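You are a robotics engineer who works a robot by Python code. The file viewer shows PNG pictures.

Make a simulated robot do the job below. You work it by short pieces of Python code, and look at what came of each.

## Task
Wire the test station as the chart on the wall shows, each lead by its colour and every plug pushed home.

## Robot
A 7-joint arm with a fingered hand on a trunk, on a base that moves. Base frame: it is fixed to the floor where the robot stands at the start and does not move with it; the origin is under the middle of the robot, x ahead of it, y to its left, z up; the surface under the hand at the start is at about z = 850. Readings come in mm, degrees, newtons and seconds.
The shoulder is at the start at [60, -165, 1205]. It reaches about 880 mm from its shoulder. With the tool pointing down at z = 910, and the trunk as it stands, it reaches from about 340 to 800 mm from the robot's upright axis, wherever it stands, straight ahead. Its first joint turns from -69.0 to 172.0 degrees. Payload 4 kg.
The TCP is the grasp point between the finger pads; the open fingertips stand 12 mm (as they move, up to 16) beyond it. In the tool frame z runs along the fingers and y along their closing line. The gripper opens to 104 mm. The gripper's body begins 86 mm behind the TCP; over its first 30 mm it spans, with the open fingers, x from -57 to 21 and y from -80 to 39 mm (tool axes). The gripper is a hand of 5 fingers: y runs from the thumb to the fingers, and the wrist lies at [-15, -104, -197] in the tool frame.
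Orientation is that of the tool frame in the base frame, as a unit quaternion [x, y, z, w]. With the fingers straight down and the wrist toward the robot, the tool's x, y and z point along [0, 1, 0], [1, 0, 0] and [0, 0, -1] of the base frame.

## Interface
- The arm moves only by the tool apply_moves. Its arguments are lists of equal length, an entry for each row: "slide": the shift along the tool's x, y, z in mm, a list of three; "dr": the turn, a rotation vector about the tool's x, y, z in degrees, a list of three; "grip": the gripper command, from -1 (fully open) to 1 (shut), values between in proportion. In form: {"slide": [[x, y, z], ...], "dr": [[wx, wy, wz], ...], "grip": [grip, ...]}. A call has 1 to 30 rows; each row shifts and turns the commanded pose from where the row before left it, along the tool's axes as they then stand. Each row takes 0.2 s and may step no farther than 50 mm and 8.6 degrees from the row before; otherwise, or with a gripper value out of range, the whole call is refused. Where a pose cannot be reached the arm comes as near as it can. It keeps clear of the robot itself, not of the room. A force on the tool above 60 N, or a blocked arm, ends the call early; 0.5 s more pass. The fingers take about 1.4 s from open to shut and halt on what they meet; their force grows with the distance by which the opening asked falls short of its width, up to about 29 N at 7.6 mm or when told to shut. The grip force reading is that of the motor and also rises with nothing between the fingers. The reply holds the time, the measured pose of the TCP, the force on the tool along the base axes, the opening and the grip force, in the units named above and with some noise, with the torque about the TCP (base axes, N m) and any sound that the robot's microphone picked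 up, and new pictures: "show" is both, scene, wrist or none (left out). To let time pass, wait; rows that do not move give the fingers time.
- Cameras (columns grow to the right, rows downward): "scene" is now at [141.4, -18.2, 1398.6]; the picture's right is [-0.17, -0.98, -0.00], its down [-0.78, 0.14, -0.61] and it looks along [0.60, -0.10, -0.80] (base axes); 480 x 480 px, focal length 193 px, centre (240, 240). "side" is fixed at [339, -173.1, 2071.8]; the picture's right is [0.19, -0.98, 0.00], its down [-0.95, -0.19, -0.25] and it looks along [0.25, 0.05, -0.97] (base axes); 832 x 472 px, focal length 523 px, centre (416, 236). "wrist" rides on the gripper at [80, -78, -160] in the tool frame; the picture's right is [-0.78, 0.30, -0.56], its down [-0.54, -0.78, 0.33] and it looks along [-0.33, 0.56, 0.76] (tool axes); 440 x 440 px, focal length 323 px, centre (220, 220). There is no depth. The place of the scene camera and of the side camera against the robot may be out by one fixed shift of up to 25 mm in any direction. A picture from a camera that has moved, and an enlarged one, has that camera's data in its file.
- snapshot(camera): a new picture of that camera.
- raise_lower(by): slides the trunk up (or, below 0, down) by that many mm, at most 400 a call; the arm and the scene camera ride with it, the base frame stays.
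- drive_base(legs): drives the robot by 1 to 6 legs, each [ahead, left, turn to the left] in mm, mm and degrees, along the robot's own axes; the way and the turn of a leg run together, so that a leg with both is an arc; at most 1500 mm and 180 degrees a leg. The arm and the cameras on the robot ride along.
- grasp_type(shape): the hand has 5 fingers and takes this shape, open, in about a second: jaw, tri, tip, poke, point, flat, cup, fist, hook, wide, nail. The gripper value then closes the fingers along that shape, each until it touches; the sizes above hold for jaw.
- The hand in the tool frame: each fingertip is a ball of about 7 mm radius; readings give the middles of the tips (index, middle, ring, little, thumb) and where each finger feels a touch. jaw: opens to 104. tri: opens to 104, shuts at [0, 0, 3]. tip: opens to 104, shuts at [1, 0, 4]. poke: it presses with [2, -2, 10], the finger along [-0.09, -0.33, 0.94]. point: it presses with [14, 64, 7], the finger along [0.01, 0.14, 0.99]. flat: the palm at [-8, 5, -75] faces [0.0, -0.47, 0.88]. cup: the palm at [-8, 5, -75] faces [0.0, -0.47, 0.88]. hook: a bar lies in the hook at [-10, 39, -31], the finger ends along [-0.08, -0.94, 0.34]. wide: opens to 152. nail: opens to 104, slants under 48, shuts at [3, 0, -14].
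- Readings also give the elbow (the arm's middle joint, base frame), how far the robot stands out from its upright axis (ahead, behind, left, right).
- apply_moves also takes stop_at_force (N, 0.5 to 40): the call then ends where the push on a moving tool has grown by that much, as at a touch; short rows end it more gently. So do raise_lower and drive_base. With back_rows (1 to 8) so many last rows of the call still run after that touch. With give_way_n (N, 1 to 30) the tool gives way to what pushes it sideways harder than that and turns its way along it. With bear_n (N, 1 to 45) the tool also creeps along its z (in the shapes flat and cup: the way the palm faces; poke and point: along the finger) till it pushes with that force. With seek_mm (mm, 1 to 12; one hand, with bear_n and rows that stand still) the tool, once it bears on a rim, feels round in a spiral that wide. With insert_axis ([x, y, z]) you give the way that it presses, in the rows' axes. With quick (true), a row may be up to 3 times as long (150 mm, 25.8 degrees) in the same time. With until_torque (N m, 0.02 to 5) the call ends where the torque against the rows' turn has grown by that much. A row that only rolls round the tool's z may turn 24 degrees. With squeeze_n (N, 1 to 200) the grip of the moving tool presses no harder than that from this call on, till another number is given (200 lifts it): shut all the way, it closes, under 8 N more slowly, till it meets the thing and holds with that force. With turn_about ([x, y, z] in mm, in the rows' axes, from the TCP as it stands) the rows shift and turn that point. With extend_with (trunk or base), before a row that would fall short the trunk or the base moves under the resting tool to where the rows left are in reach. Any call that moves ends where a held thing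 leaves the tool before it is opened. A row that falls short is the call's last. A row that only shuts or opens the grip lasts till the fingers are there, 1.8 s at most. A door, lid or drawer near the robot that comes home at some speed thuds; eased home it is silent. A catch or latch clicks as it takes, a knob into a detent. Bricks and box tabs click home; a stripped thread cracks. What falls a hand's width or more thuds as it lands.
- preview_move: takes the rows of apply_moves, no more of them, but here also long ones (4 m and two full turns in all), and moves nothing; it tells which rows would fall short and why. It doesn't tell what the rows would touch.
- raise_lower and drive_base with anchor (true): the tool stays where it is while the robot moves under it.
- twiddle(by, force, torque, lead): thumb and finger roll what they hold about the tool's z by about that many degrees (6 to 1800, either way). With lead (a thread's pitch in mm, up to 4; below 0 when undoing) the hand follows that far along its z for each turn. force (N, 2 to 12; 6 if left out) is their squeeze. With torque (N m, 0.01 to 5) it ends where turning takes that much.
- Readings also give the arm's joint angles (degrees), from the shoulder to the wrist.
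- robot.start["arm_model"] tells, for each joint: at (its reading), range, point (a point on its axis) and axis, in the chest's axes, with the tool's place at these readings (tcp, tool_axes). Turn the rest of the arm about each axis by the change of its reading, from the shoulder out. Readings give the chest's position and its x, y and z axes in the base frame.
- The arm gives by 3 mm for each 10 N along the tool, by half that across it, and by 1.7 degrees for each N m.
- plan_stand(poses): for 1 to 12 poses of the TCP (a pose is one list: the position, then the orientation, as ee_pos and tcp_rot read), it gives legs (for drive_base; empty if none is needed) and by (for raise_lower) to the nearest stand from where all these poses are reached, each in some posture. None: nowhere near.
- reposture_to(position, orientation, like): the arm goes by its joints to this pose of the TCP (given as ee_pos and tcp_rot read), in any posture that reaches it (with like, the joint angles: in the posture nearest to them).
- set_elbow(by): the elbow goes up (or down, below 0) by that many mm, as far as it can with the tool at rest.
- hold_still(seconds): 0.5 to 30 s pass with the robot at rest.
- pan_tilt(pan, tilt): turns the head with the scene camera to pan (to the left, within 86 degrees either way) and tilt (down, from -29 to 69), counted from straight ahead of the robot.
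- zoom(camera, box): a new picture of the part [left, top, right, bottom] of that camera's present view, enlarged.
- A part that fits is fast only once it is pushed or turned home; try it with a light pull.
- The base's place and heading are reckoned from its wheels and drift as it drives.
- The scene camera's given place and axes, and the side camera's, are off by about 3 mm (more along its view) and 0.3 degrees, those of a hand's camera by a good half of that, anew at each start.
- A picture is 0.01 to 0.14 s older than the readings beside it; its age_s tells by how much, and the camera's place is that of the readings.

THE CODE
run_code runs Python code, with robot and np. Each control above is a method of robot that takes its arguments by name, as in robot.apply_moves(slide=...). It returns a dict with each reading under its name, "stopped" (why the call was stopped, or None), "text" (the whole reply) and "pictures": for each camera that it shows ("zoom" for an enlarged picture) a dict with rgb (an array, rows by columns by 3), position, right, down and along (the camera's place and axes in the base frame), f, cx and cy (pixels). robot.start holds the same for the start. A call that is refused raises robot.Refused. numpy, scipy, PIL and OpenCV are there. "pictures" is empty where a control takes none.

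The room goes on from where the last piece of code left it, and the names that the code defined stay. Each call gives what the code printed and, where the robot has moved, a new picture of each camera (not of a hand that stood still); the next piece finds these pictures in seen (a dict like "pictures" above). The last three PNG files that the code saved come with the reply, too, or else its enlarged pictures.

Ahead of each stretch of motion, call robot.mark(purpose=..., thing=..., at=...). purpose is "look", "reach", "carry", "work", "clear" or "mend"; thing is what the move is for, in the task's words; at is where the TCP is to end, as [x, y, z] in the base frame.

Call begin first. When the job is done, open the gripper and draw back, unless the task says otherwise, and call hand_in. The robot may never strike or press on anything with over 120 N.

Request:
begin()

```text
The code runs in /workdir/runs/start0.
clock: 0.0
ee_pos: [382.7, -5.9, 1212.0]
tcp_rot: [0.707, 0.707, 0.0, -0.001]
ft_force: [-0.3, -0.4, 0.5]
ft_torque: [-0.01, 0.02, -0.01]
gripper_width: 103.5
finger_force: 0.0
shape: jaw
fingertips: [[5.7, 58.2, 2.2], [-11.0, 59.5, 4.4], [-27.9, 59.3, -0.8], [-43.0, 57.4, -18.8], [0.5, -58.7, 2.3]]
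joint angles: [112.3, 30.7, -67.9, 126.9, -91.8, 109.0, -86.6]
elbow: [335.2, -322.4, 1327.0]
trunk travel left (down, up): [-700.0, 210.0]
robot x, y, heading: [-1.4, 0.7, -0.2]
stands out: [459.0, 240.0, 240.0, 397.0]
chest position: [3.0, -2.1, 1205.7]
chest axes: [[1.0, 0.0, -0.0022], [0.0, 1.0, 0.0019], [0.0022, -0.0019, 1.0]]
head pan, tilt: [-10.0, 52.6]
at 0 s; pictures: scene, wrist, side
```

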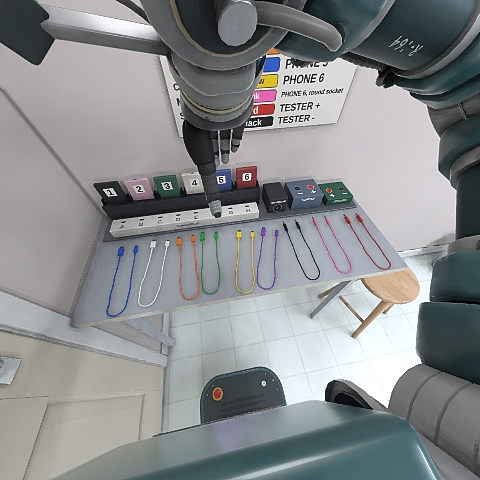

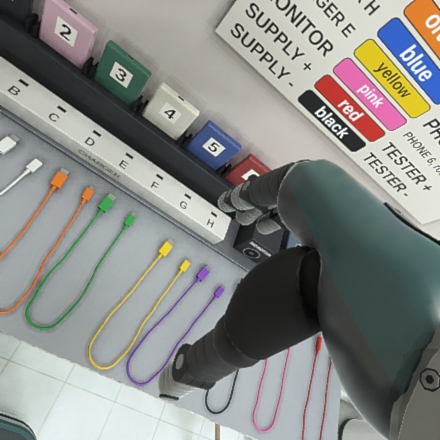

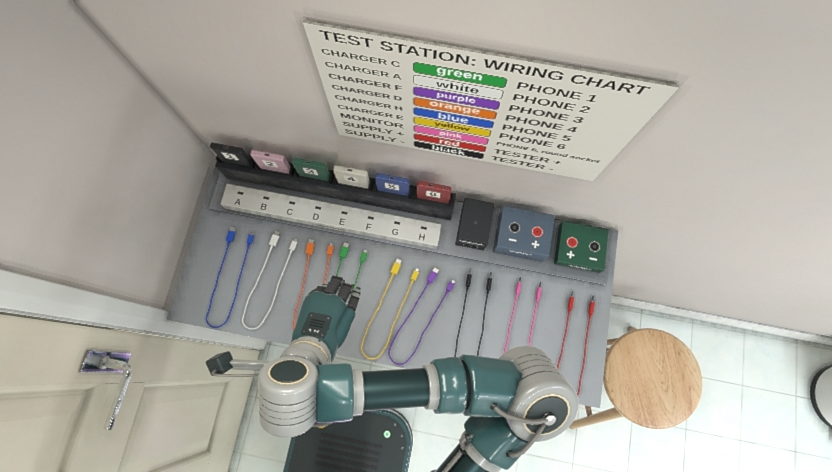

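```python
import numpy as np, json
from PIL import Image
print(robot.start.keys())
print(robot.start['arm_model'])
def save(p,name,scale=1):
    im=Image.fromarray(np.asarray(p['rgb']).astype(np.uint8))
    if scale!=1: im=im.resize((int(im.width*scale),int(im.height*scale)),Image.LANCZOS)
    im.save(name)
r=robot.zoom(camera='side',box=[300,10,690,190]); save(r['pictures']['zoom'],'a.png'); print(r['text'])
r=robot.zoom(camera='side',box=[200,130,420,270]); save(r['pictures']['zoom'],'b.png')
r=robot.zoom(camera='side',box=[410,170,630,320]); save(r['pictures']['zoom'],'c.png')
print({k:v for k,v in r['pictures']['zoom'].items() if k!='rgb'}, r['pictures']['zoom']['rgb'].shape)
```

```text
dict_keys(['stopped', 'text', 'clock', 'ee_pos', 'tcp_rot', 'ft_force', 'ft_torque', 'gripper_width', 'finger_force', 'shape', 'fingertips', 'joint angles', 'elbow', 'trunk travel left (down, up)', 'robot x, y, heading', 'stands out', 'chest position', 'chest axes', 'head pan, tilt', 'pictures', 'arm_model'])
{'at': [112.27, 30.69, -67.93, 126.86, -91.8, 109.01, -86.64], 'range': [[-66.0, 170.0], [-23.0, 147.0], [-147.0, 147.0], [2.0, 144.0], [-164.0, 164.0], [-115.0, 115.0], [-172.0, 172.0]], 'point': [[57.3, -92.7, 0.2], [57.3, -162.7, 0.3], [138.4, -214.7, 33.9], [333.6, -320.1, 122.6], [325.1, -222.0, 157.1], [272.5, -16.5, 205.8], [305.7, -16.6, 161.9]], 'axis': [[0.0, -1.0, 0.0019], [0.381, -0.0017, -0.9246], [0.7951, -0.5098, 0.3286], [-0.5304, -0.3216, 0.7844], [-0.2416, 0.9442, 0.2238], [-0.7956, -0.0607, -0.6028], [0.604, -0.0016, -0.797]], 'slides': [False, False, False, False, False, False, False], 'tcp': [377.5, -2.0, 8.8], 'tool_axes': [[-0.0007, 1.0, -0.0025], [1.0, 0.0007, 0.0028], [0.0028, -0.0025, -1.0]]}
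2.13 times; it has an f, cx and cy of its own
{'position': array([ 339. , -173.1, 2071.8]), 'right': array([ 0.1922, -0.9813,  0.    ]), 'down': array([-0.9497, -0.186 , -0.2519]), 'along': array([ 0.2472,  0.0484, -0.9677]), 'f': 1644.7, 'cx': 88.7, 'cy': 207.7, 'age_s': 0.026} (472, 832, 3)
at 0 s; pictures: a.png, b.png, c.png
```

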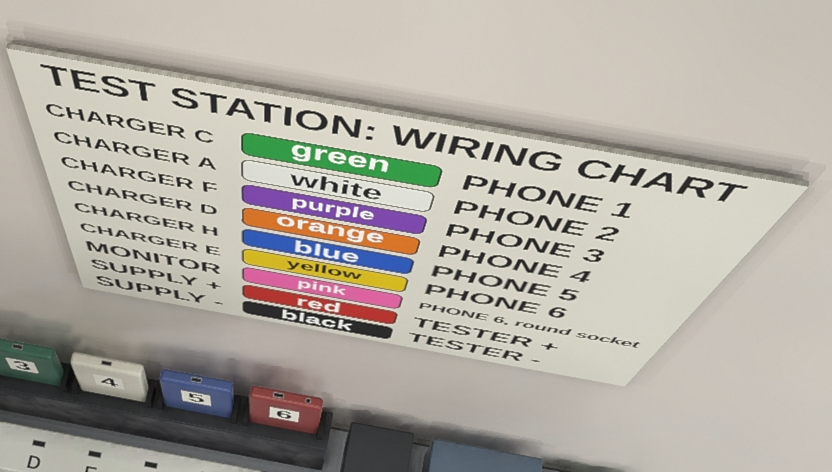

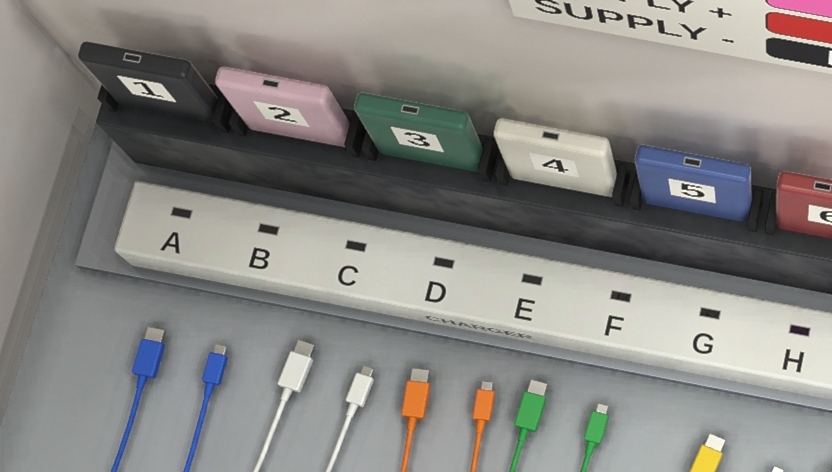

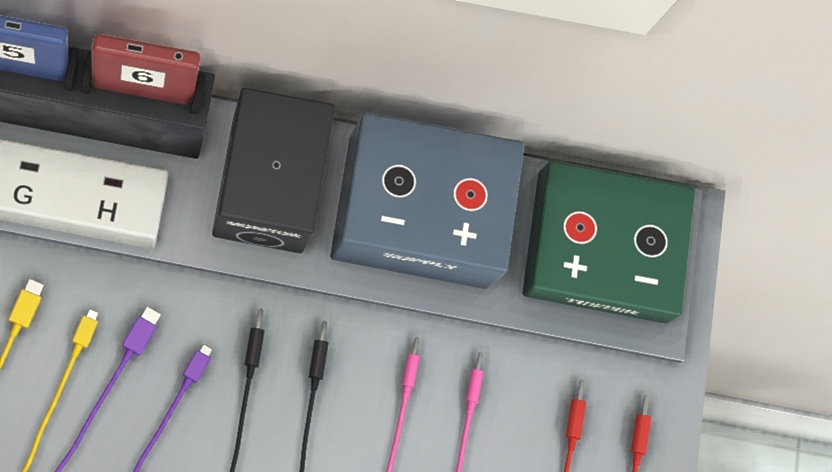

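```python
def Z(cam,box,name):
    r=robot.zoom(camera=cam,box=box); p=r['pictures']['zoom']; save(p,name); return p
p1=Z('side',[310,35,510,165],'a.png')
p2=Z('scene',[255,170,365,230],'b.png')
p3=Z('side',[225,178,364,257],'c.png')
```

```text
at 0 s; pictures: a.png, b.png, c.png
```

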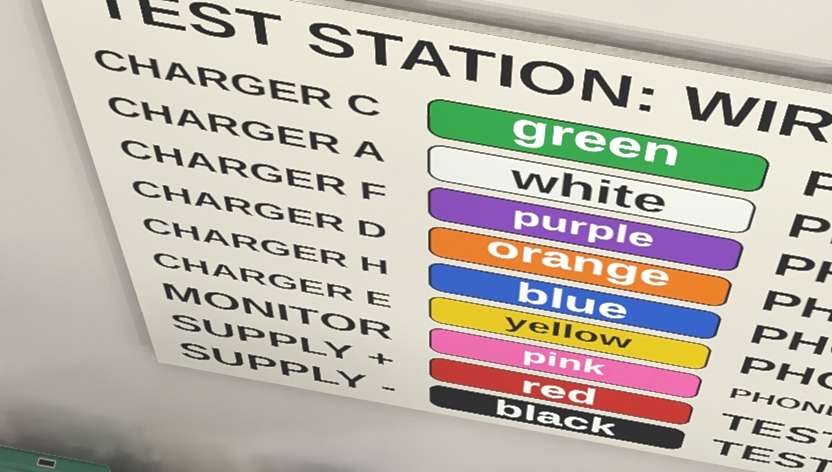

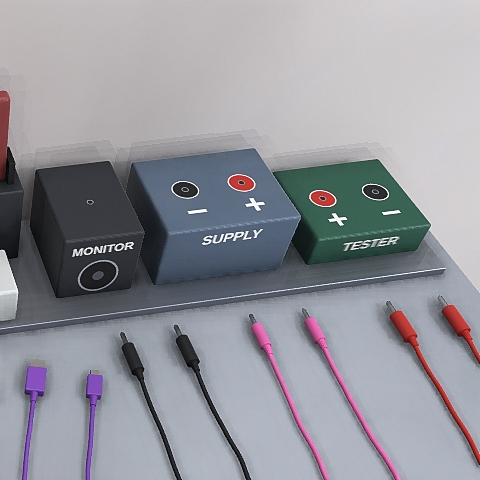

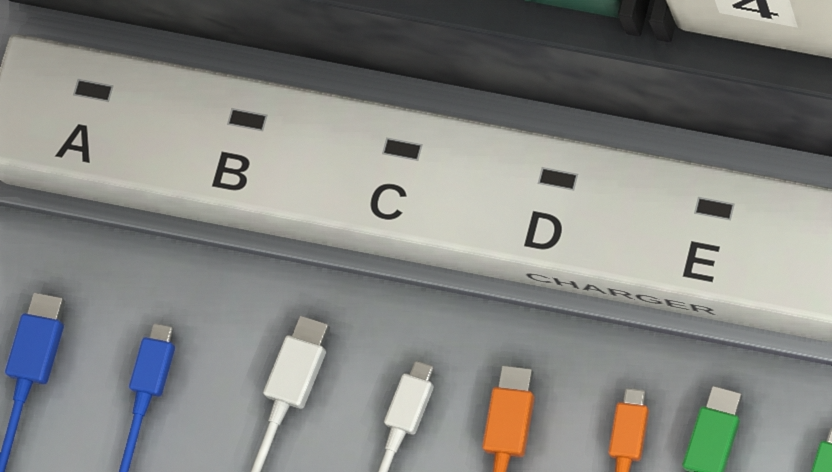

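```python
def ray(p,u,v):
    d=np.array(p['along'])+np.array(p['right'])*(u-p['cx'])/p['f']+np.array(p['down'])*(v-p['cy'])/p['f']
    return np.array(p['position'],float), d/np.linalg.norm(d)
def onz(p,u,v,z):
    o,d=ray(p,u,v); return o+d*(z-o[2])/d[2]
def proj(p,X):
    X=np.asarray(X,float)-np.array(p['position'])
    w=X@np.array(p['along'])
    return np.stack([p['cx']+p['f']*(X@np.array(p['right']))/w, p['cy']+p['f']*(X@np.array(p['down']))/w],-1)
def tri(*obs):
    A=np.zeros((3,3)); b=np.zeros(3); R=[]
    for p,u,v in obs:
        o,d=ray(p,u,v); M=np.eye(3)-np.outer(d,d); A+=M; b+=M@o; R.append((o,M))
    X=np.linalg.solve(A,b)
    return X,[round(float(np.linalg.norm(M@(X-o))),2) for o,M in R]
np.set_printoptions(precision=2,suppress=True,linewidth=160)
s1=Z('scene',[90,160,190,260],'a.png')
s2=Z('scene',[175,155,275,255],'b.png')
p1=Z('side',[325,60,425,150],'c.png')
```

```text
at 0 s; pictures: a.png, b.png, c.png
```

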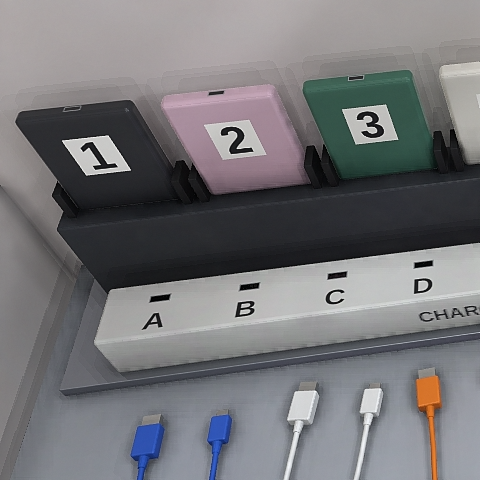

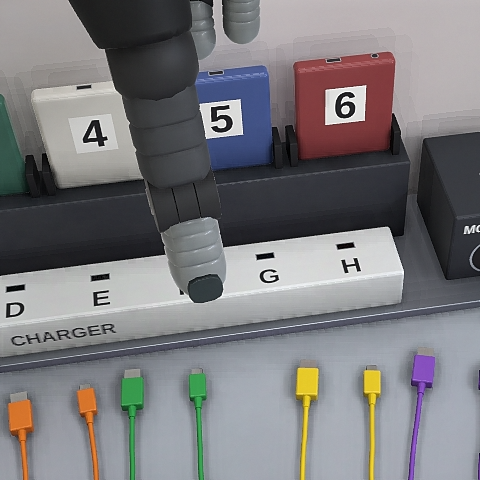

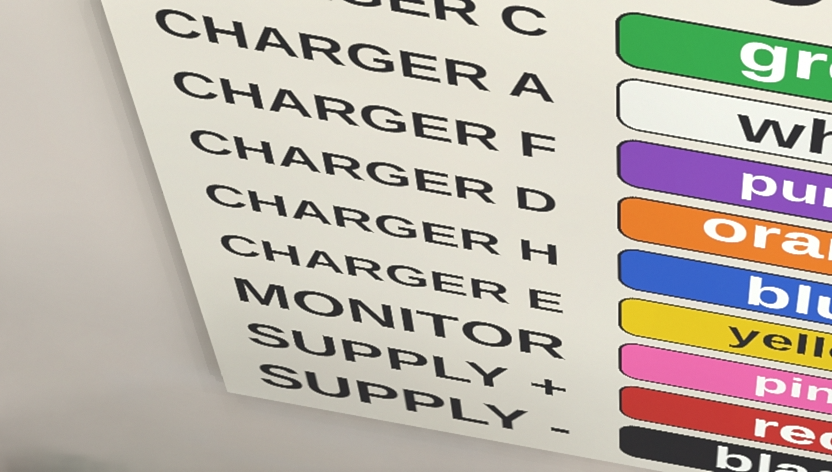

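```python
import time, cv2
SIZE={'scene':(480,480),'side':(832,472),'wrist':(440,440)}
def mosaic(cam,box,k=6):
    # stitched enlarged view of box at k times
    base=robot.snapshot(camera=cam)['pictures'][cam]
    W,H=SIZE[cam]; tw,th=W/k,H/k
    l,t,r_,b=box
    OW,OH=int((r_-l)*k),int((b-t)*k)
    out=np.zeros((OH,OW,3),np.float32); wt=np.zeros((OH,OW),np.float32)
    f=base['f']*k; cx=(base['cx']-l)*k; cy=(base['cy']-t)*k
    nx=max(1,int(np.ceil((r_-l-4)/(tw-4)))); ny=max(1,int(np.ceil((b-t-4)/(th-4))))
    for x0 in (np.linspace(l,r_-tw,nx) if nx>1 else [l]):
        for y0 in (np.linspace(t,b-th,ny) if ny>1 else [t]):
            x0=min(max(0,x0),W-tw); y0=min(max(0,y0),H-th)
            p=robot.zoom(camera=cam,box=[float(x0),float(y0),float(x0+tw),float(y0+th)])['pictures']['zoom']
            s=f/p['f']
            M=np.array([[s,0,cx-s*p['cx']+0.5*s-0.5],[0,s,cy-s*p['cy']+0.5*s-0.5]])
            im=cv2.warpAffine(np.asarray(p['rgb']).astype(np.float32),M,(OW,OH))
            m=cv2.warpAffine(np.ones(p['rgb'].shape[:2],np.float32),M,(OW,OH))
            out+=im; wt+=m
    out=(out/np.maximum(wt,1e-3)[...,None]).clip(0,255).astype(np.uint8)
    q={k_:base[k_] for k_ in ['position','right','down','along']}; q.update(rgb=out,f=f,cx=cx,cy=cy)
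    return q
t0=time.time()
SIDE0=mosaic('side',[190,130,630,400]); print(time.time()-t0)
SCENE0=mosaic('scene',[70,155,410,330]); print(time.time()-t0)
WR0=mosaic('wrist',[0,0,300,330],4); print(time.time()-t0)
save(SIDE0,'a.png',0.7); save(SCENE0,'b.png'); save(WR0,'c.png')
for q in (SIDE0,SCENE0,WR0): print({k:v for k,v in q.items() if k!='rgb'},q['rgb'].shape)
```

```text
24.632455825805664
37.776000022888184
47.092081785202026
{'position': array([ 339. , -173.1, 2071.8]), 'right': array([ 0.19, -0.98,  0.  ]), 'down': array([-0.95, -0.19, -0.25]), 'along': array([ 0.25,  0.05, -0.97]), 'f': 3136.2000000000003, 'cx': 1356.0, 'cy': 636.0} (1620, 2640, 3)
{'position': array([ 141.4,  -18.2, 1398.6]), 'right': array([-0.17, -0.98, -0.  ]), 'down': array([-0.78,  0.14, -0.61]), 'along': array([ 0.6, -0.1, -0.8]), 'f': 1156.1999999999998, 'cx': 1020.0, 'cy': 510.0} (1050, 2040, 3)
{'position': array([ 306.1,   73.6, 1373. ]), 'right': array([ 0.3 , -0.78,  0.56]), 'down': array([-0.78, -0.53, -0.33]), 'along': array([ 0.56, -0.33, -0.76]), 'f': 1293.6, 'cx': 880.0, 'cy': 880.0} (1320, 1200, 3)
at 0 s; pictures: a.png, c.png
```

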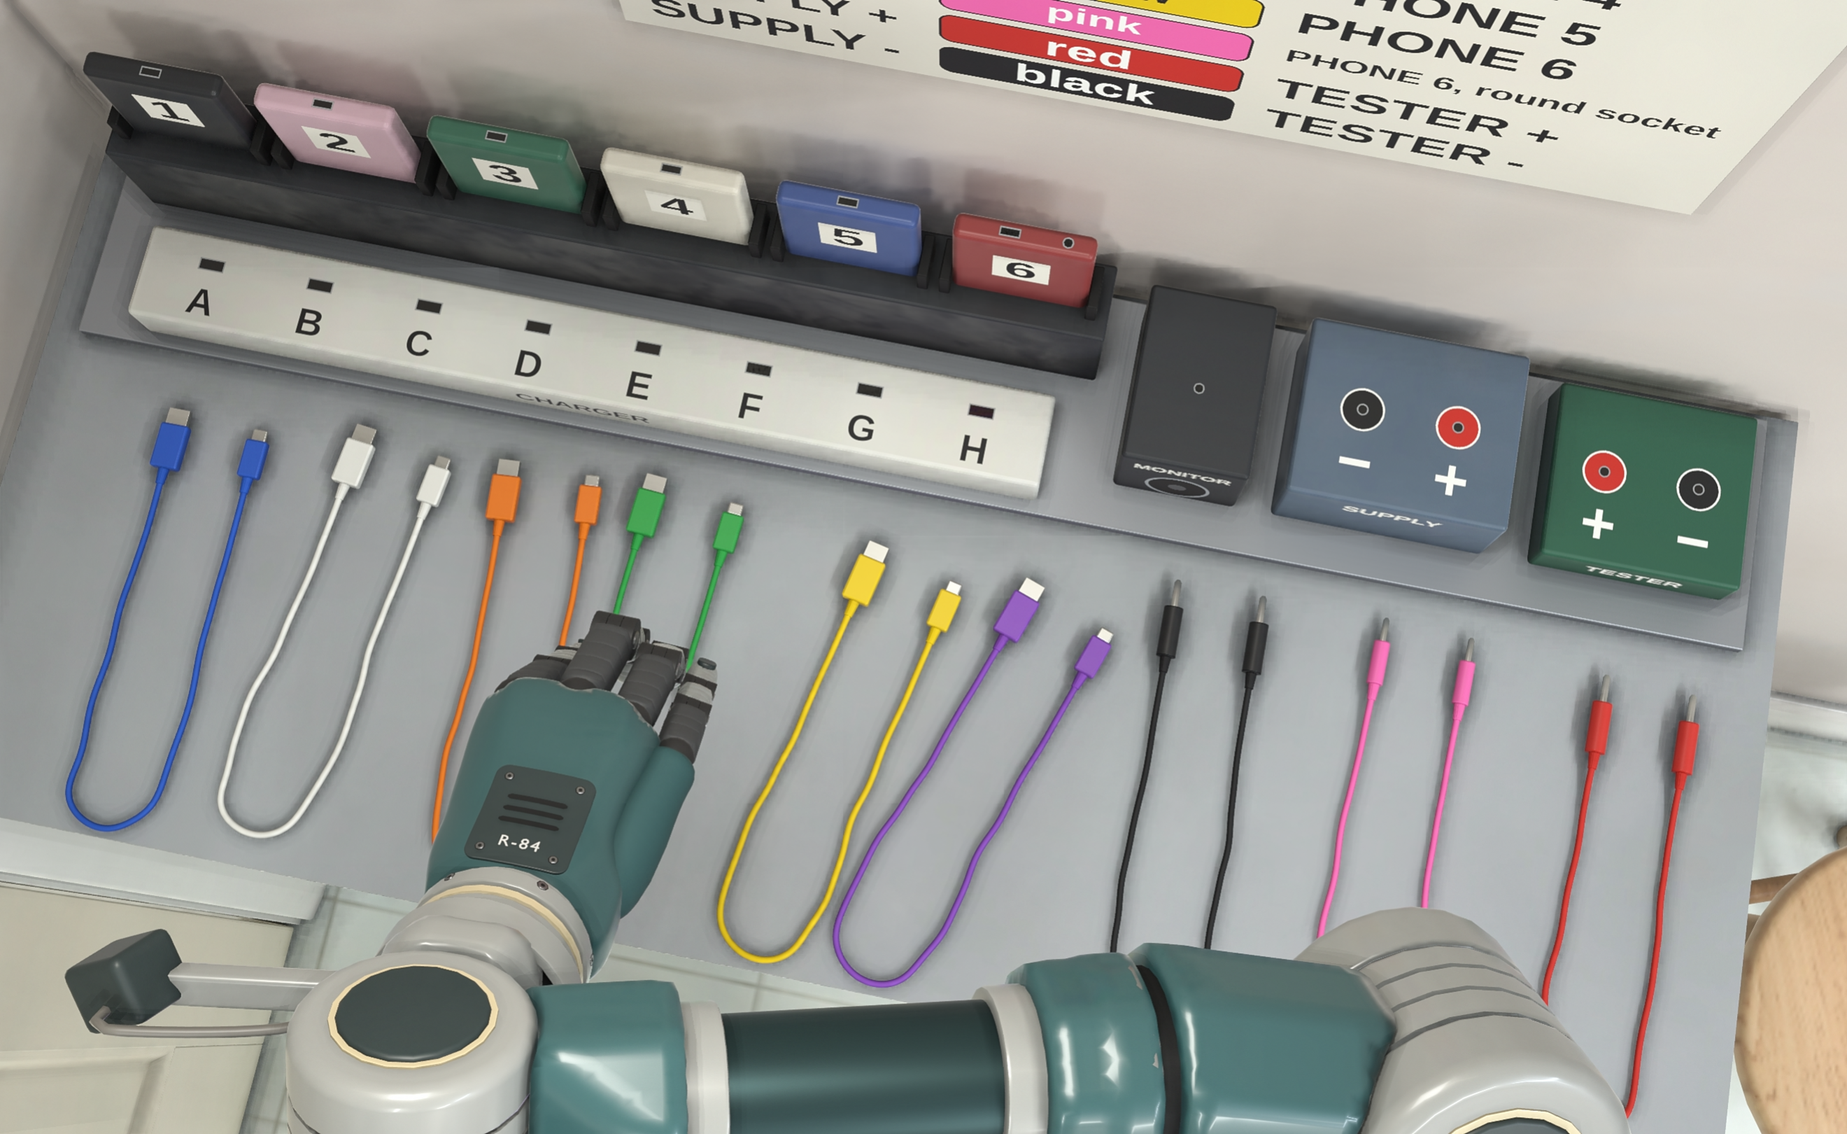

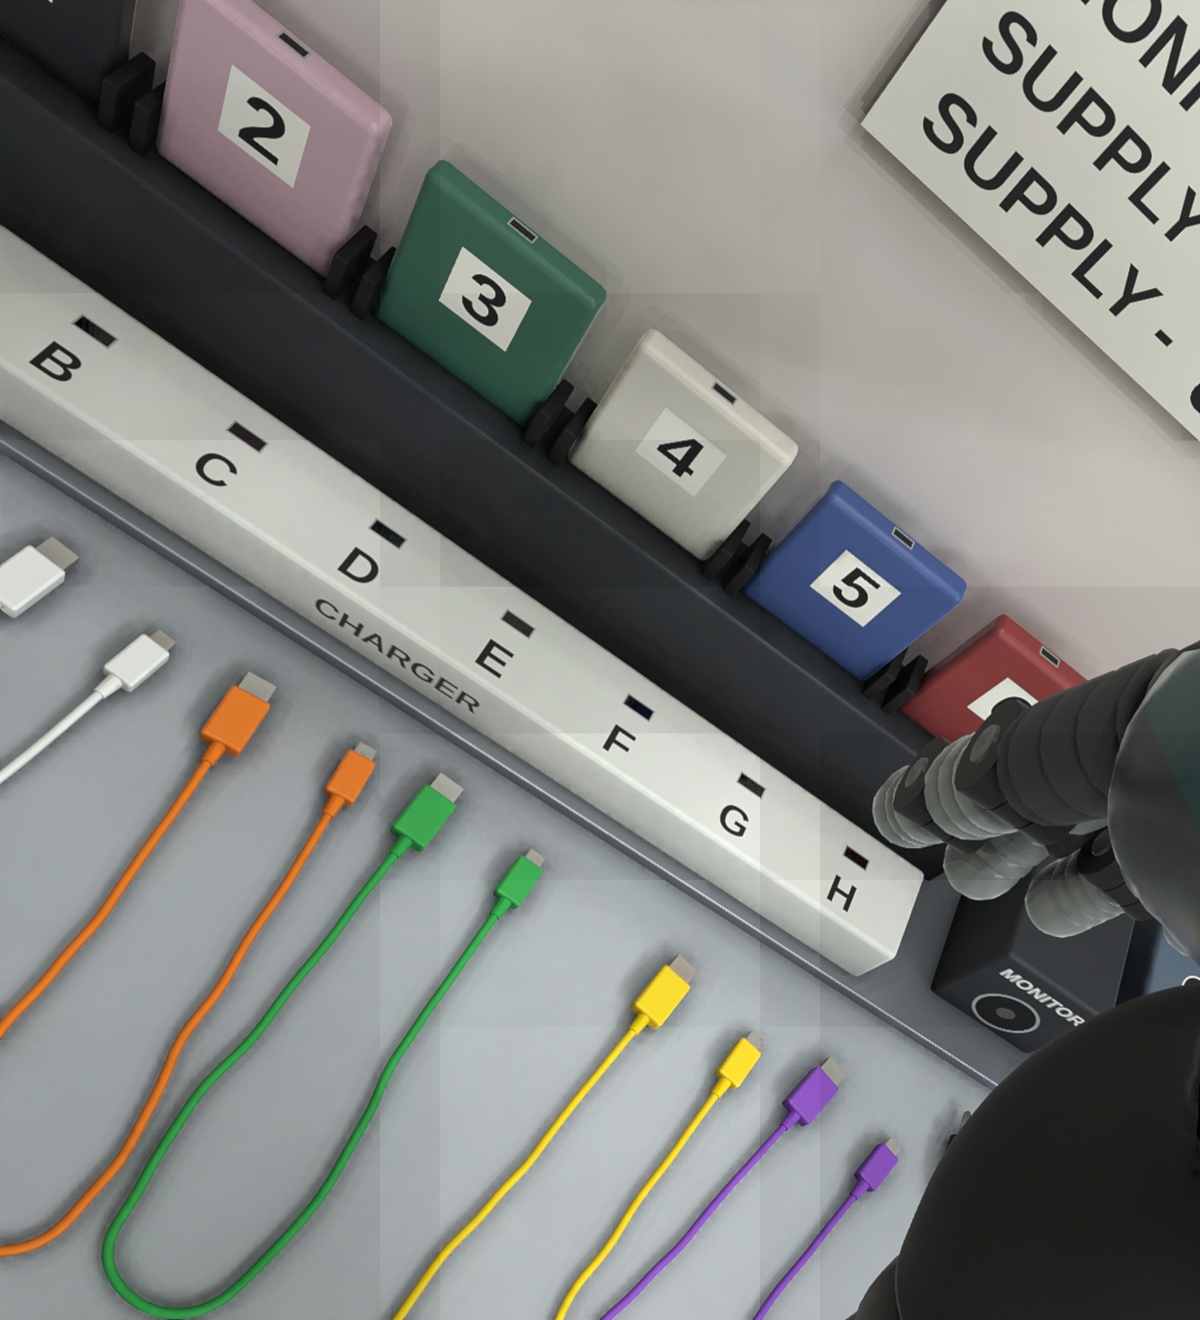

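View /workdir/runs/start0/b.png

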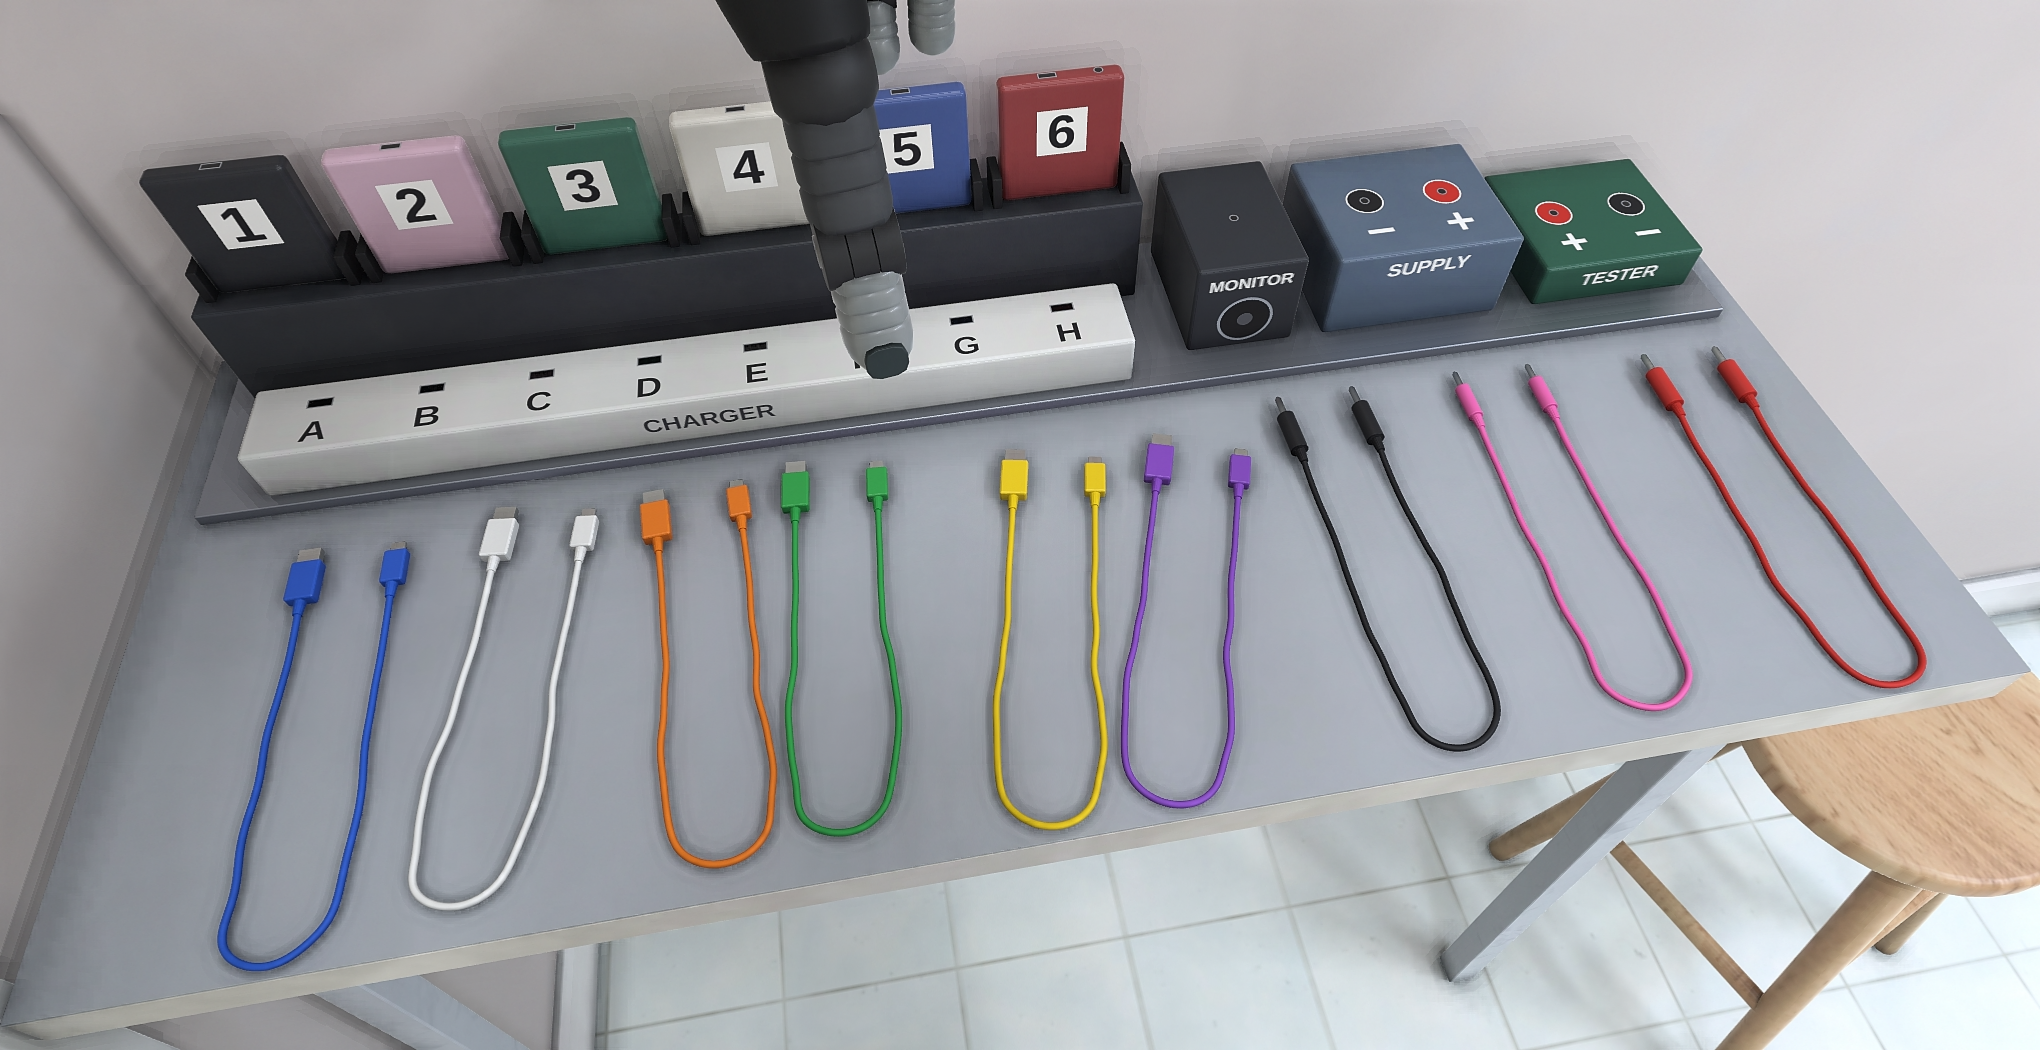

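```python
k=1/0.7
side={'A':(211,265),'B':(320,286),'C':(429,306),'D':(538,327),'E':(648,348),'F':(758,369),'G':(869,390),'H':(981,411),
'P1':(150,72),'P2':(322,104),'P3':(496,136),'P4':(671,169),'P5':(847,202),'P6':(1009,232),'J6':(1068,243),'MON':(1199,388),'S-':(1362,409),'S+':(1458,427),'T+':(1604,471),'T-':(1698,489),
'blueA':(171,448),'blueC':(253,461),'whiteA':(353,464),'whiteC':(433,486),'orangeA':(503,497),'orangeC':(588,504),'greenA':(646,512),'greenC':(728,533),'yellowA':(864,581),'yellowC':(944,611),'purpleA':(1018,617),'purpleC':(1094,658),'black1':(1169,632),'black2':(1255,648),'pink1':(1378,664),'pink2':(1463,684),'red1':(1599,728),'red2':(1685,748)}
side={n:(u*k,v*k) for n,(u,v) in side.items()}
scene={'A':(320,403),'B':(432,388),'C':(541,374),'D':(649,360),'E':(755,347),'G':(961,320),'H':(1062,307),'P1':(210,166),'P2':(390,146),'P3':(565,127),'P4':(735,109),'P5':(900,91),'P6':(1046,75),'J6':(1098,70),'MON':(1234,218),'S-':(1364,201),'S+':(1441,191),'T+':(1553,213),'T-':(1626,204),
'blueA':(304,578),'blueC':(395,565),'whiteA':(498,536),'whiteC':(584,530),'orangeA':(656,519),'orangeC':(739,500),'greenA':(795,489),'greenC':(877,482),'yellowA':(1014,477),'yellowC':(1095,477),'purpleA':(1159,461),'purpleC':(1240,470),'black1':(1292,432),'black2':(1368,421),'pink1':(1469,402),'pink2':(1542,394),'red1':(1664,387),'red2':(1737,380)}
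wr={'B':(95,331),'C':(247,436),'D':(388,533),'E':(518,624),'F':(638,708),'G':(751,785),'H':(856,857),'P2':(294,44),'P3':(522,230),'P4':(724,393),'P5':(903,538),'P6':(1049,657),'whiteC':(136,660),'orangeA':(236,719),'orangeC':(352,774),'greenA':(424,815),'greenC':(519,880),'yellowA':(662,994),'yellowC':(739,1061),'purpleA':(811,1094),'purpleC':(876,1165)}
for n in side:
    if n in scene:
        X,e=tri((SIDE0,*side[n]),(SCENE0,*scene[n]))
        s=''
        if n in wr: s=(proj(WR0,X)-wr[n]).round(1)
        print(n,X,e,s)
```

```text
A [661.34 308.17 903.1 ] [4.34, 4.34] 
B [660.1  244.13 905.44] [4.14, 4.14] [36.1  1.2]
C [659.84 181.44 906.31] [3.78, 3.78] [36.3  1.1]
D [658.79 118.44 908.08] [3.76, 3.76] [36.5  1.7]
E [658.15  55.81 908.8 ] [3.58, 3.58] [36.7  1.6]
G [656.72 -68.88 911.71] [3.18, 3.18] [38.5  2.5]
H [ 656.37 -131.33  912.58] [3.01, 3.01] [39.6  3.8]
P1 [ 723.7   318.83 1023.24] [3.64, 3.64] 
P2 [ 722.48  226.26 1025.15] [3.62, 3.62] [38.9 -2.8]
P3 [ 721.64  134.12 1026.52] [3.43, 3.43] [41.  -2.7]
P4 [ 720.41   42.38 1027.82] [3.23, 3.23] [41.2 -1.2]
P5 [ 719.26  -48.86 1029.36] [3.0, 3.0] [42.  -0.6]
P6 [ 718.67 -131.7  1030.41] [2.58, 2.58] [42.9 -0.7]
J6 [ 718.63 -161.7  1030.23] [2.45, 2.45] 
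MON [ 682.8  -243.81  943.44] [2.41, 2.41] 
S- [ 689.35 -331.19  939.25] [2.02, 2.02] 
S+ [ 689.31 -382.43  939.9 ] [1.56, 1.56] 
T+ [ 688.86 -468.96  911.13] [1.47, 1.47] 
T- [ 688.4  -520.07  911.78] [1.48, 1.48] 
blueA [561.09 314.38 869.12] [4.41, 4.41] 
blueC [562.65 267.04 867.83] [4.6, 4.6] 
whiteA [570.74 210.39 871.29] [4.17, 4.17] 
whiteC [566.72 162.8  871.41] [4.27, 4.27] [40.2  4.6]
orangeA [567.88 122.71 871.24] [4.26, 4.26] [39.   3.5]
orangeC [572.6   75.04 872.5 ] [3.92, 3.92] [38.8  6. ]
greenA [573.95  42.23 873.94] [3.57, 3.57] [40.4  5.3]
greenC [570.75  -5.24 874.23] [3.44, 3.44] [40.2  6.6]
yellowA [557.9  -84.62 877.5 ] [2.73, 2.73] [42.1  8.8]
yellowC [ 549.8  -131.06  877.43] [2.56, 2.56] [43.3  8.8]
purpleA [ 554.48 -171.04  877.78] [1.88, 1.88] [44.7  8.9]
purpleC [ 540.13 -216.04  877.21] [1.83, 1.83] [45.1 10.9]
black1 [ 561.74 -254.05  878.96] [2.08, 2.08] 
black2 [ 561.97 -301.65  879.2 ] [1.99, 1.99] 
pink1 [ 566.67 -368.79  877.95] [1.44, 1.44] 
pink2 [ 564.84 -415.65  878.04] [1.11, 1.11] 
red1 [ 555.1  -490.43  880.29] [0.6, 0.6] 
red2 [ 553.1  -537.66  880.04] [0.87, 0.87]
at 0 s; pictures: none, as the robot has not moved
```

```python
from scipy.optimize import least_squares
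from scipy.spatial.transform import Rotation as Rot
def adj(p,dp,dr):
    q=dict(p); R=Rot.from_rotvec(np.radians(dr)).as_matrix()
    q['position']=np.array(p['position'])+dp
    for k_ in ('right','down','along'): q[k_]=R@np.array(p[k_])
    return q
names=list(side)
X0=np.array([tri((SIDE0,*side[n]),(SCENE0,*scene[n]))[0] if n in scene else [657,-7,910] for n in names])
groups=[list('ABCDEFGH'),['P1','P2','P3','P4','P5','P6','J6'],['S-','S+'],['T+','T-'],[n for n in names if n.endswith('A') and len(n)>1],[n for n in names if n.endswith('C') and len(n)>1],['black1','black2','red1','red2']]
def unpack(x):
    sh=x[:3]; c=[adj(SIDE0,sh+x[3:6],x[6:9]),adj(SCENE0,sh+x[9:12],x[12:15]),adj(WR0,x[15:18],x[18:21])]
    return c,x[21:].reshape(-1,3)
def res(x):
    c,X=unpack(x); r=[x[:3]/15,x[3:6]/3,x[6:9]/0.25,x[9:12]/3,x[12:15]/0.25,x[15:18]/1.5,x[18:21]/0.15]
    for cam,obs in zip(c,(side,scene,wr)):
        for n,uv in obs.items():
            r.append((proj(cam,X[names.index(n)])-uv)/(1.0 if len(n)<4 else 2.5))
    for g in groups:
        z=X[[names.index(n) for n in g],2]; r.append((z-z.mean())/0.2)
    return np.concatenate(r)
sol=least_squares(res,np.r_[np.zeros(21),X0.ravel()])
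c,X=unpack(sol.x); print(sol.x[:21].reshape(-1,3),sol.cost)
cov=np.linalg.inv(sol.jac.T@sol.jac); sd=np.sqrt(np.diag(cov))
for n,x_,s_ in zip(names,X,sd[21:].reshape(-1,3)): print(n,x_,s_)
P0=dict(zip(names,X)); SIDEc,SCENEc,WRc=c
```

```text
[[ -3.19   9.01 -11.16]
 [  0.13  -2.37  -0.58]
 [  0.01  -0.16   0.02]
 [ -0.25   2.73   0.14]
 [  0.4    0.05  -0.05]
 [  0.03  -0.09   0.11]
 [ -0.1    0.04   0.04]] 11.202687951011265
A [660.87 320.17 890.98] [3.19 2.74 3.82]
B [660.74 256.84 891.01] [3.16 2.47 3.82]
C [660.93 193.96 890.99] [3.14 2.24 3.82]
D [660.88 130.91 891.01] [3.13 2.08 3.82]
E [660.59  67.76 891.  ] [3.12 2.02 3.82]
F [660.38   4.93 890.99] [3.12 2.06 3.82]
G [660.55 -58.08 891.02] [3.12 2.19 3.81]
H [ 660.69 -121.24  891.02] [3.14 2.4  3.81]
P1 [ 722.76  329.93 1012.19] [3.46 2.71 3.02]
P2 [ 722.79  237.89 1012.22] [3.41 2.33 3.02]
P3 [ 722.69  145.83 1012.18] [3.39 2.06 3.02]
P4 [ 722.47   53.73 1012.21] [3.37 1.99 3.02]
P5 [ 722.25  -38.24 1012.24] [3.37 2.12 3.02]
P6 [ 722.13 -122.04 1012.23] [3.38 2.38 3.02]
J6 [ 722.08 -152.3  1012.2 ] [3.4  2.5  3.02]
MON [ 687.31 -235.39  922.02] [3.33 2.88 3.75]
S- [ 694.16 -324.1   917.07] [3.41 3.34 3.75]
S+ [ 694.24 -376.3   917.07] [3.44 3.63 3.75]
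T+ [ 694.1  -464.16  887.13] [3.53 4.17 4.02]
T- [ 693.86 -516.17  887.14] [3.57 4.5  4.02]
blueA [561.39 327.94 853.58] [2.86 2.92 4.17]
blueC [562.99 280.27 852.53] [2.85 2.7  4.16]
whiteA [572.1  223.97 853.58] [2.87 2.48 4.17]
whiteC [568.53 176.67 852.53] [2.79 2.24 4.16]
orangeA [569.19 135.66 853.57] [2.79 2.15 4.17]
orangeC [575.3   87.98 852.53] [2.81 2.09 4.16]
greenA [576.59  54.86 853.57] [2.82 2.08 4.17]
greenC [574.1    6.85 852.53] [2.81 2.12 4.16]
yellowA [562.04 -73.69 853.58] [2.76 2.31 4.17]
yellowC [ 554.02 -120.95  852.53] [2.73 2.47 4.16]
purpleA [ 558.37 -161.44  853.56] [2.77 2.64 4.17]
purpleC [ 544.16 -207.19  852.51] [2.72 2.85 4.16]
black1 [ 565.9  -246.24  853.86] [2.87 3.03 4.19]
black2 [ 566.18 -294.62  853.86] [2.9  3.27 4.19]
pink1 [ 570.84 -362.99  852.31] [3.07 3.7  4.97]
pink2 [ 568.94 -410.72  852.11] [3.08 3.98 4.93]
red1 [ 558.98 -486.9   853.86] [3.01 4.35 4.19]
red2 [ 556.91 -534.63  853.86] [3.05 4.64 4.19]
at 0 s; pictures: none, as the robot has not moved
```

```python
def T2(a,b): 
    X,e=tri((SIDEc,a[0]/0.7,a[1]/0.7),(SCENEc,*b)); return X,e
print('board FL',T2((80,331),(197,520)))
print('board FR',T2((1743,648),(1721,310)))
print('charger top FL',T2((129,312),(239,458)),'BL',T2((153,227),(257,394)))
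print('charger top FR',T2((1038,489),(1134,340)),'BR',T2((1055,397),(1117,285)))
print('rack top FL',T2((106,153),(192,317)),'FR',T2((1108,322),(1141,203)))
print('monitor top FL',T2((1123,456),(1196,272)),'BR',T2((1276,307),(1261,162)))
print('supply top FR',T2((1507,530),(1522,238)),'BR',T2((1529,356),(1460,145)))
print('tester top FR',T2((1740,590),(1701,250)),'BR',T2((1756,418),(1631,160)))
print('table FL',onz(SCENEc,5,1025,850),'FR',onz(SCENEc,2030,672,850),'BR',onz(SIDEc,1797/0.7,421/0.7,850), 'L',onz(SCENEc,210,385,850))
print('blue loop',onz(SCENEc,257,967,852),'red loop',onz(SCENEc,1890,684,852))
s=robot.snapshot(camera='side')['pictures']['side']; save(s,'a.png',2)
s=robot.snapshot(camera='scene')['pictures']['scene']; save(s,'b.png',2.5)
```

```text
board FL (array([618.59, 399.7 , 851.37]), [0.07, 0.07])
board FR (array([ 618.98, -560.88,  851.59]), [0.17, 0.17])
charger top FL (array([625.47, 357.66, 890.49]), [0.12, 0.12]) BL (array([677.22, 359.61, 888.77]), [0.06, 0.06])
charger top FR (array([ 623.3 , -159.34,  891.63]), [0.87, 0.87]) BR (array([ 677.06, -160.13,  888.42]), [0.37, 0.37])
rack top FL (array([701.58, 378.42, 931.1 ]), [0.08, 0.08]) FR (array([ 714.78, -181.7 ,  920.44]), [1.15, 1.15])
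monitor top FL (array([ 642.84, -200.41,  921.6 ]), [1.38, 1.38]) BR (array([ 741.21, -269.56,  920.28]), [0.47, 0.47])
supply top FR (array([ 643.78, -409.63,  914.78]), [0.68, 0.68]) BR (array([ 742.24, -409.83,  914.1 ]), [0.34, 0.34])
tester top FR (array([ 643.3 , -544.73,  884.55]), [0.9, 0.9]) BR (array([ 740.6 , -544.5 ,  885.36]), [0.82, 0.82])
table FL [341.23 414.63 850.  ] FR [ 339.9  -574.59  850.  ] BR [ 756.08 -578.43  850.  ] L [732.95 419.54 850.  ]
blue loop [346.74 309.37 852.  ] red loop [ 345.75 -496.8   852.  ]
at 0 s; pictures: a.png, b.png
```

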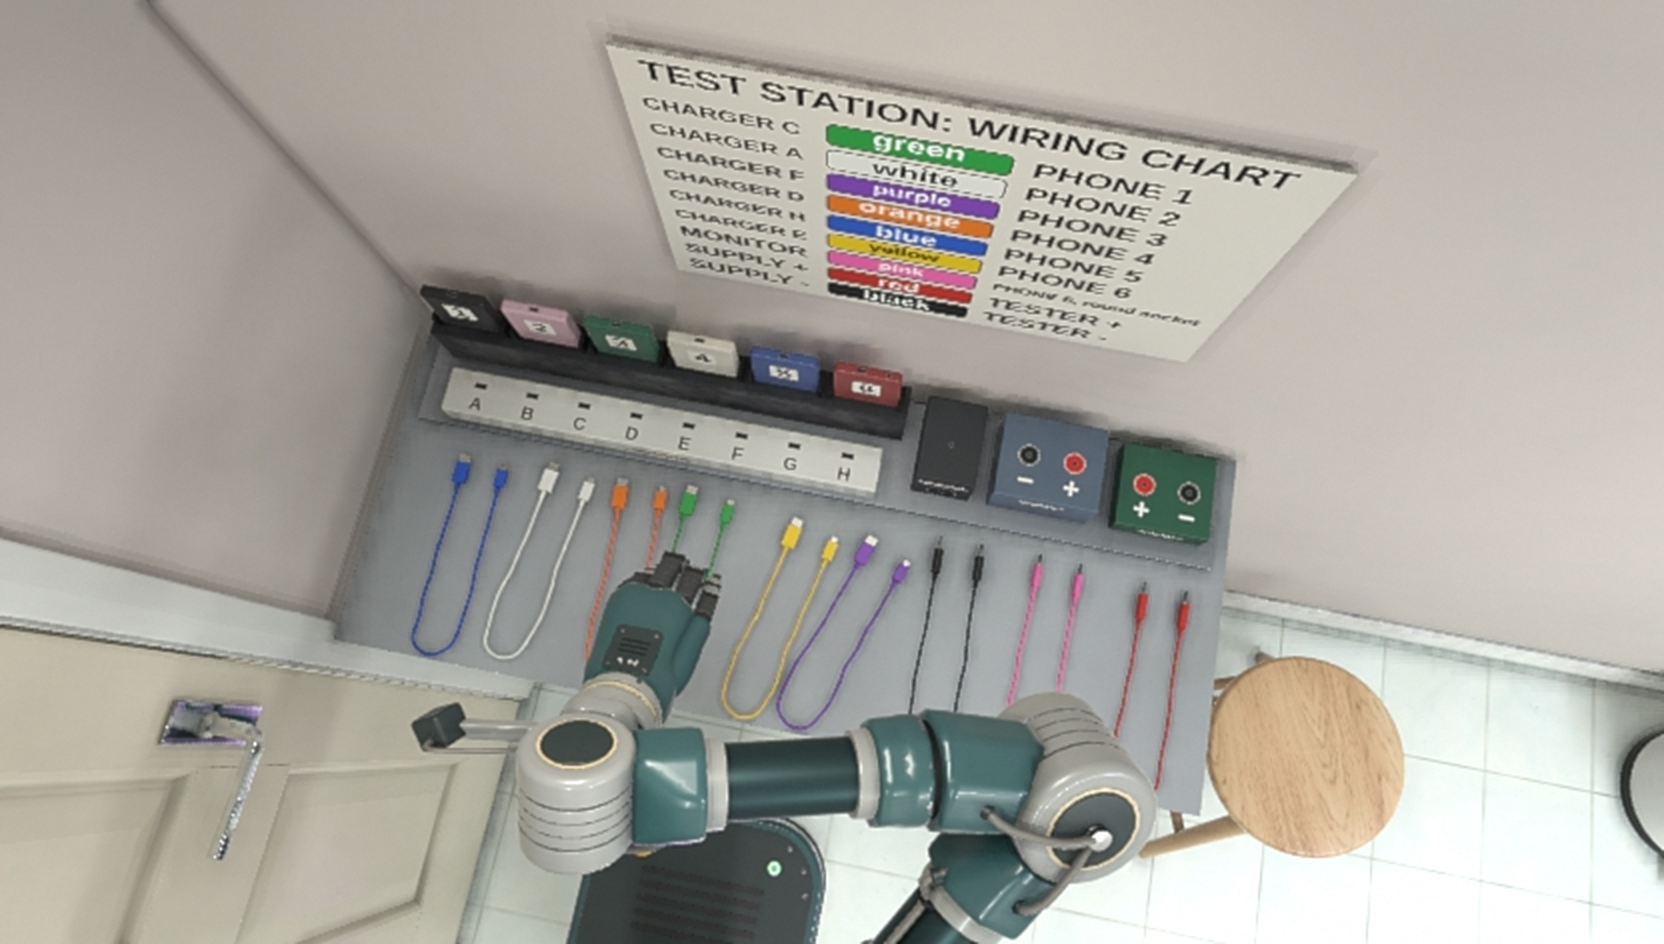

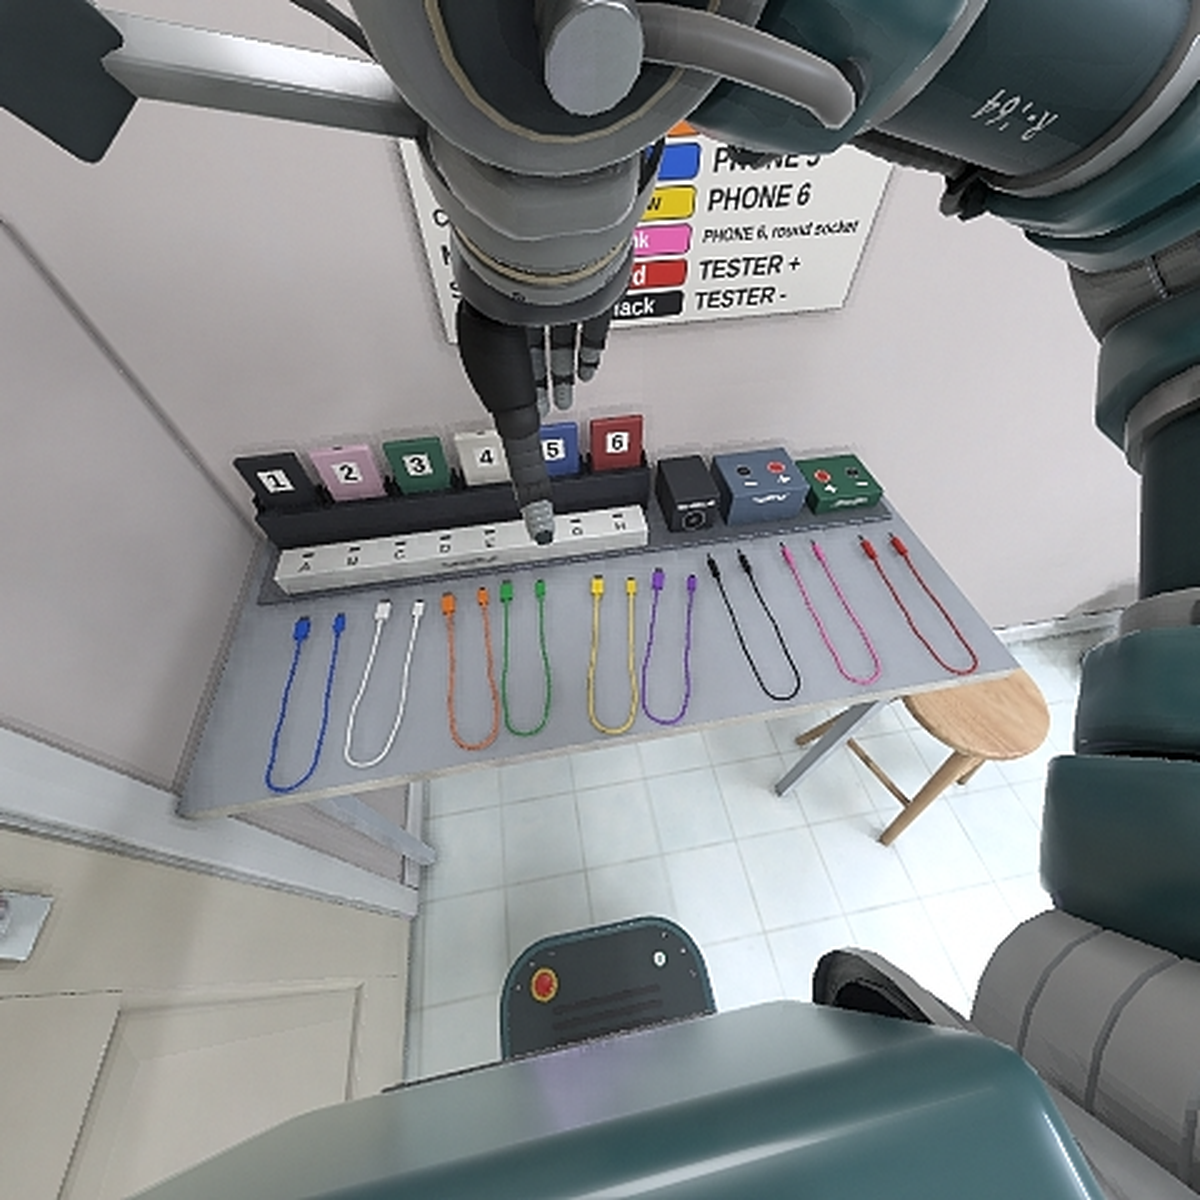

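```python
def scaled(cam,p0,k):  # corrected camera for full picture scaled by k
    q=dict(cam); q['f']=p0['f']*k; q['cx']=p0['cx']*k; q['cy']=p0['cy']*k; return q
a=scaled(SIDEc,robot.start['pictures']['side'],2); b=scaled(SCENEc,robot.start['pictures']['scene'],2.5)
def vline(p,uv):
    o,d=ray(p,*uv); return o[:2],d[:2]/np.linalg.norm(d[:2])
for ua,ub in [((152,10),(5,222)),((400,270),(225,485))]:
    o1,d1=vline(a,ua);o2,d2=vline(b,ub)
    t=np.linalg.solve(np.c_[d1,-d2],o2-o1); print('corner',o1+t[0]*d1)
print('chart BR',tri((a,1186,360),(b,841,309)))
print('wall foot',onz(a,1230,618,0),onz(a,1660,695,0),'left foot',onz(b,420,930,0),onz(b,412,1080,0),onz(a,520,720,0))
def ortho(p,x0,x1,y0,y1,z,s=8):
    xs=np.arange(x1,x0,-1/s); ys=np.arange(y1,y0,-1/s)
    G=np.stack(np.broadcast_arrays(xs[:,None],ys[None,:],z),-1)
    uv=proj(p,G).astype(np.float32)-0.5
    return cv2.remap(np.ascontiguousarray(p['rgb']),uv[...,0],uv[...,1],cv2.INTER_CUBIC)
from PIL import ImageDraw
def grid(img,x0,x1,y0,y1,s,step=10):
    im=Image.fromarray(img); d=ImageDraw.Draw(im)
    for x in np.arange(np.ceil(x0/step)*step,x1,step):
        d.line([(0,(x1-x)*s),(12,(x1-x)*s)],fill=(255,0,0)); d.text((14,(x1-x)*s-5),str(int(x)),fill=(255,0,0))
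    for y in np.arange(np.ceil(y0/step)*step,y1,step):
        d.line([((y1-y)*s,0),((y1-y)*s,12)],fill=(255,0,0)); d.text(((y1-y)*s-8,14),str(int(y)),fill=(255,0,0))
    return im
grid(ortho(SIDEc,515,600,-320,-50,856,6),515,600,-320,-50,6).save('a.png')
grid(ortho(SCENEc,515,600,-320,-50,856,6),515,600,-320,-50,6).save('b.png')
grid(ortho(SIDEc,515,610,-560,-330,853,6),515,610,-560,-330,6).save('c.png')
```

```text
corner [757.37 429.41]
corner [761.02 422.58]
chart BR (array([ 755.38, -432.41, 1113.76]), [0.52, 0.52])
wall foot [ 727.81 -887.63    0.  ] [  739.42 -1716.5      0.  ] left foot [281.04 415.61   0.  ] [ 22.04 419.57   0.  ] [270.46 429.68   0.  ]
at 0 s; pictures: a.png, b.png, c.png
```

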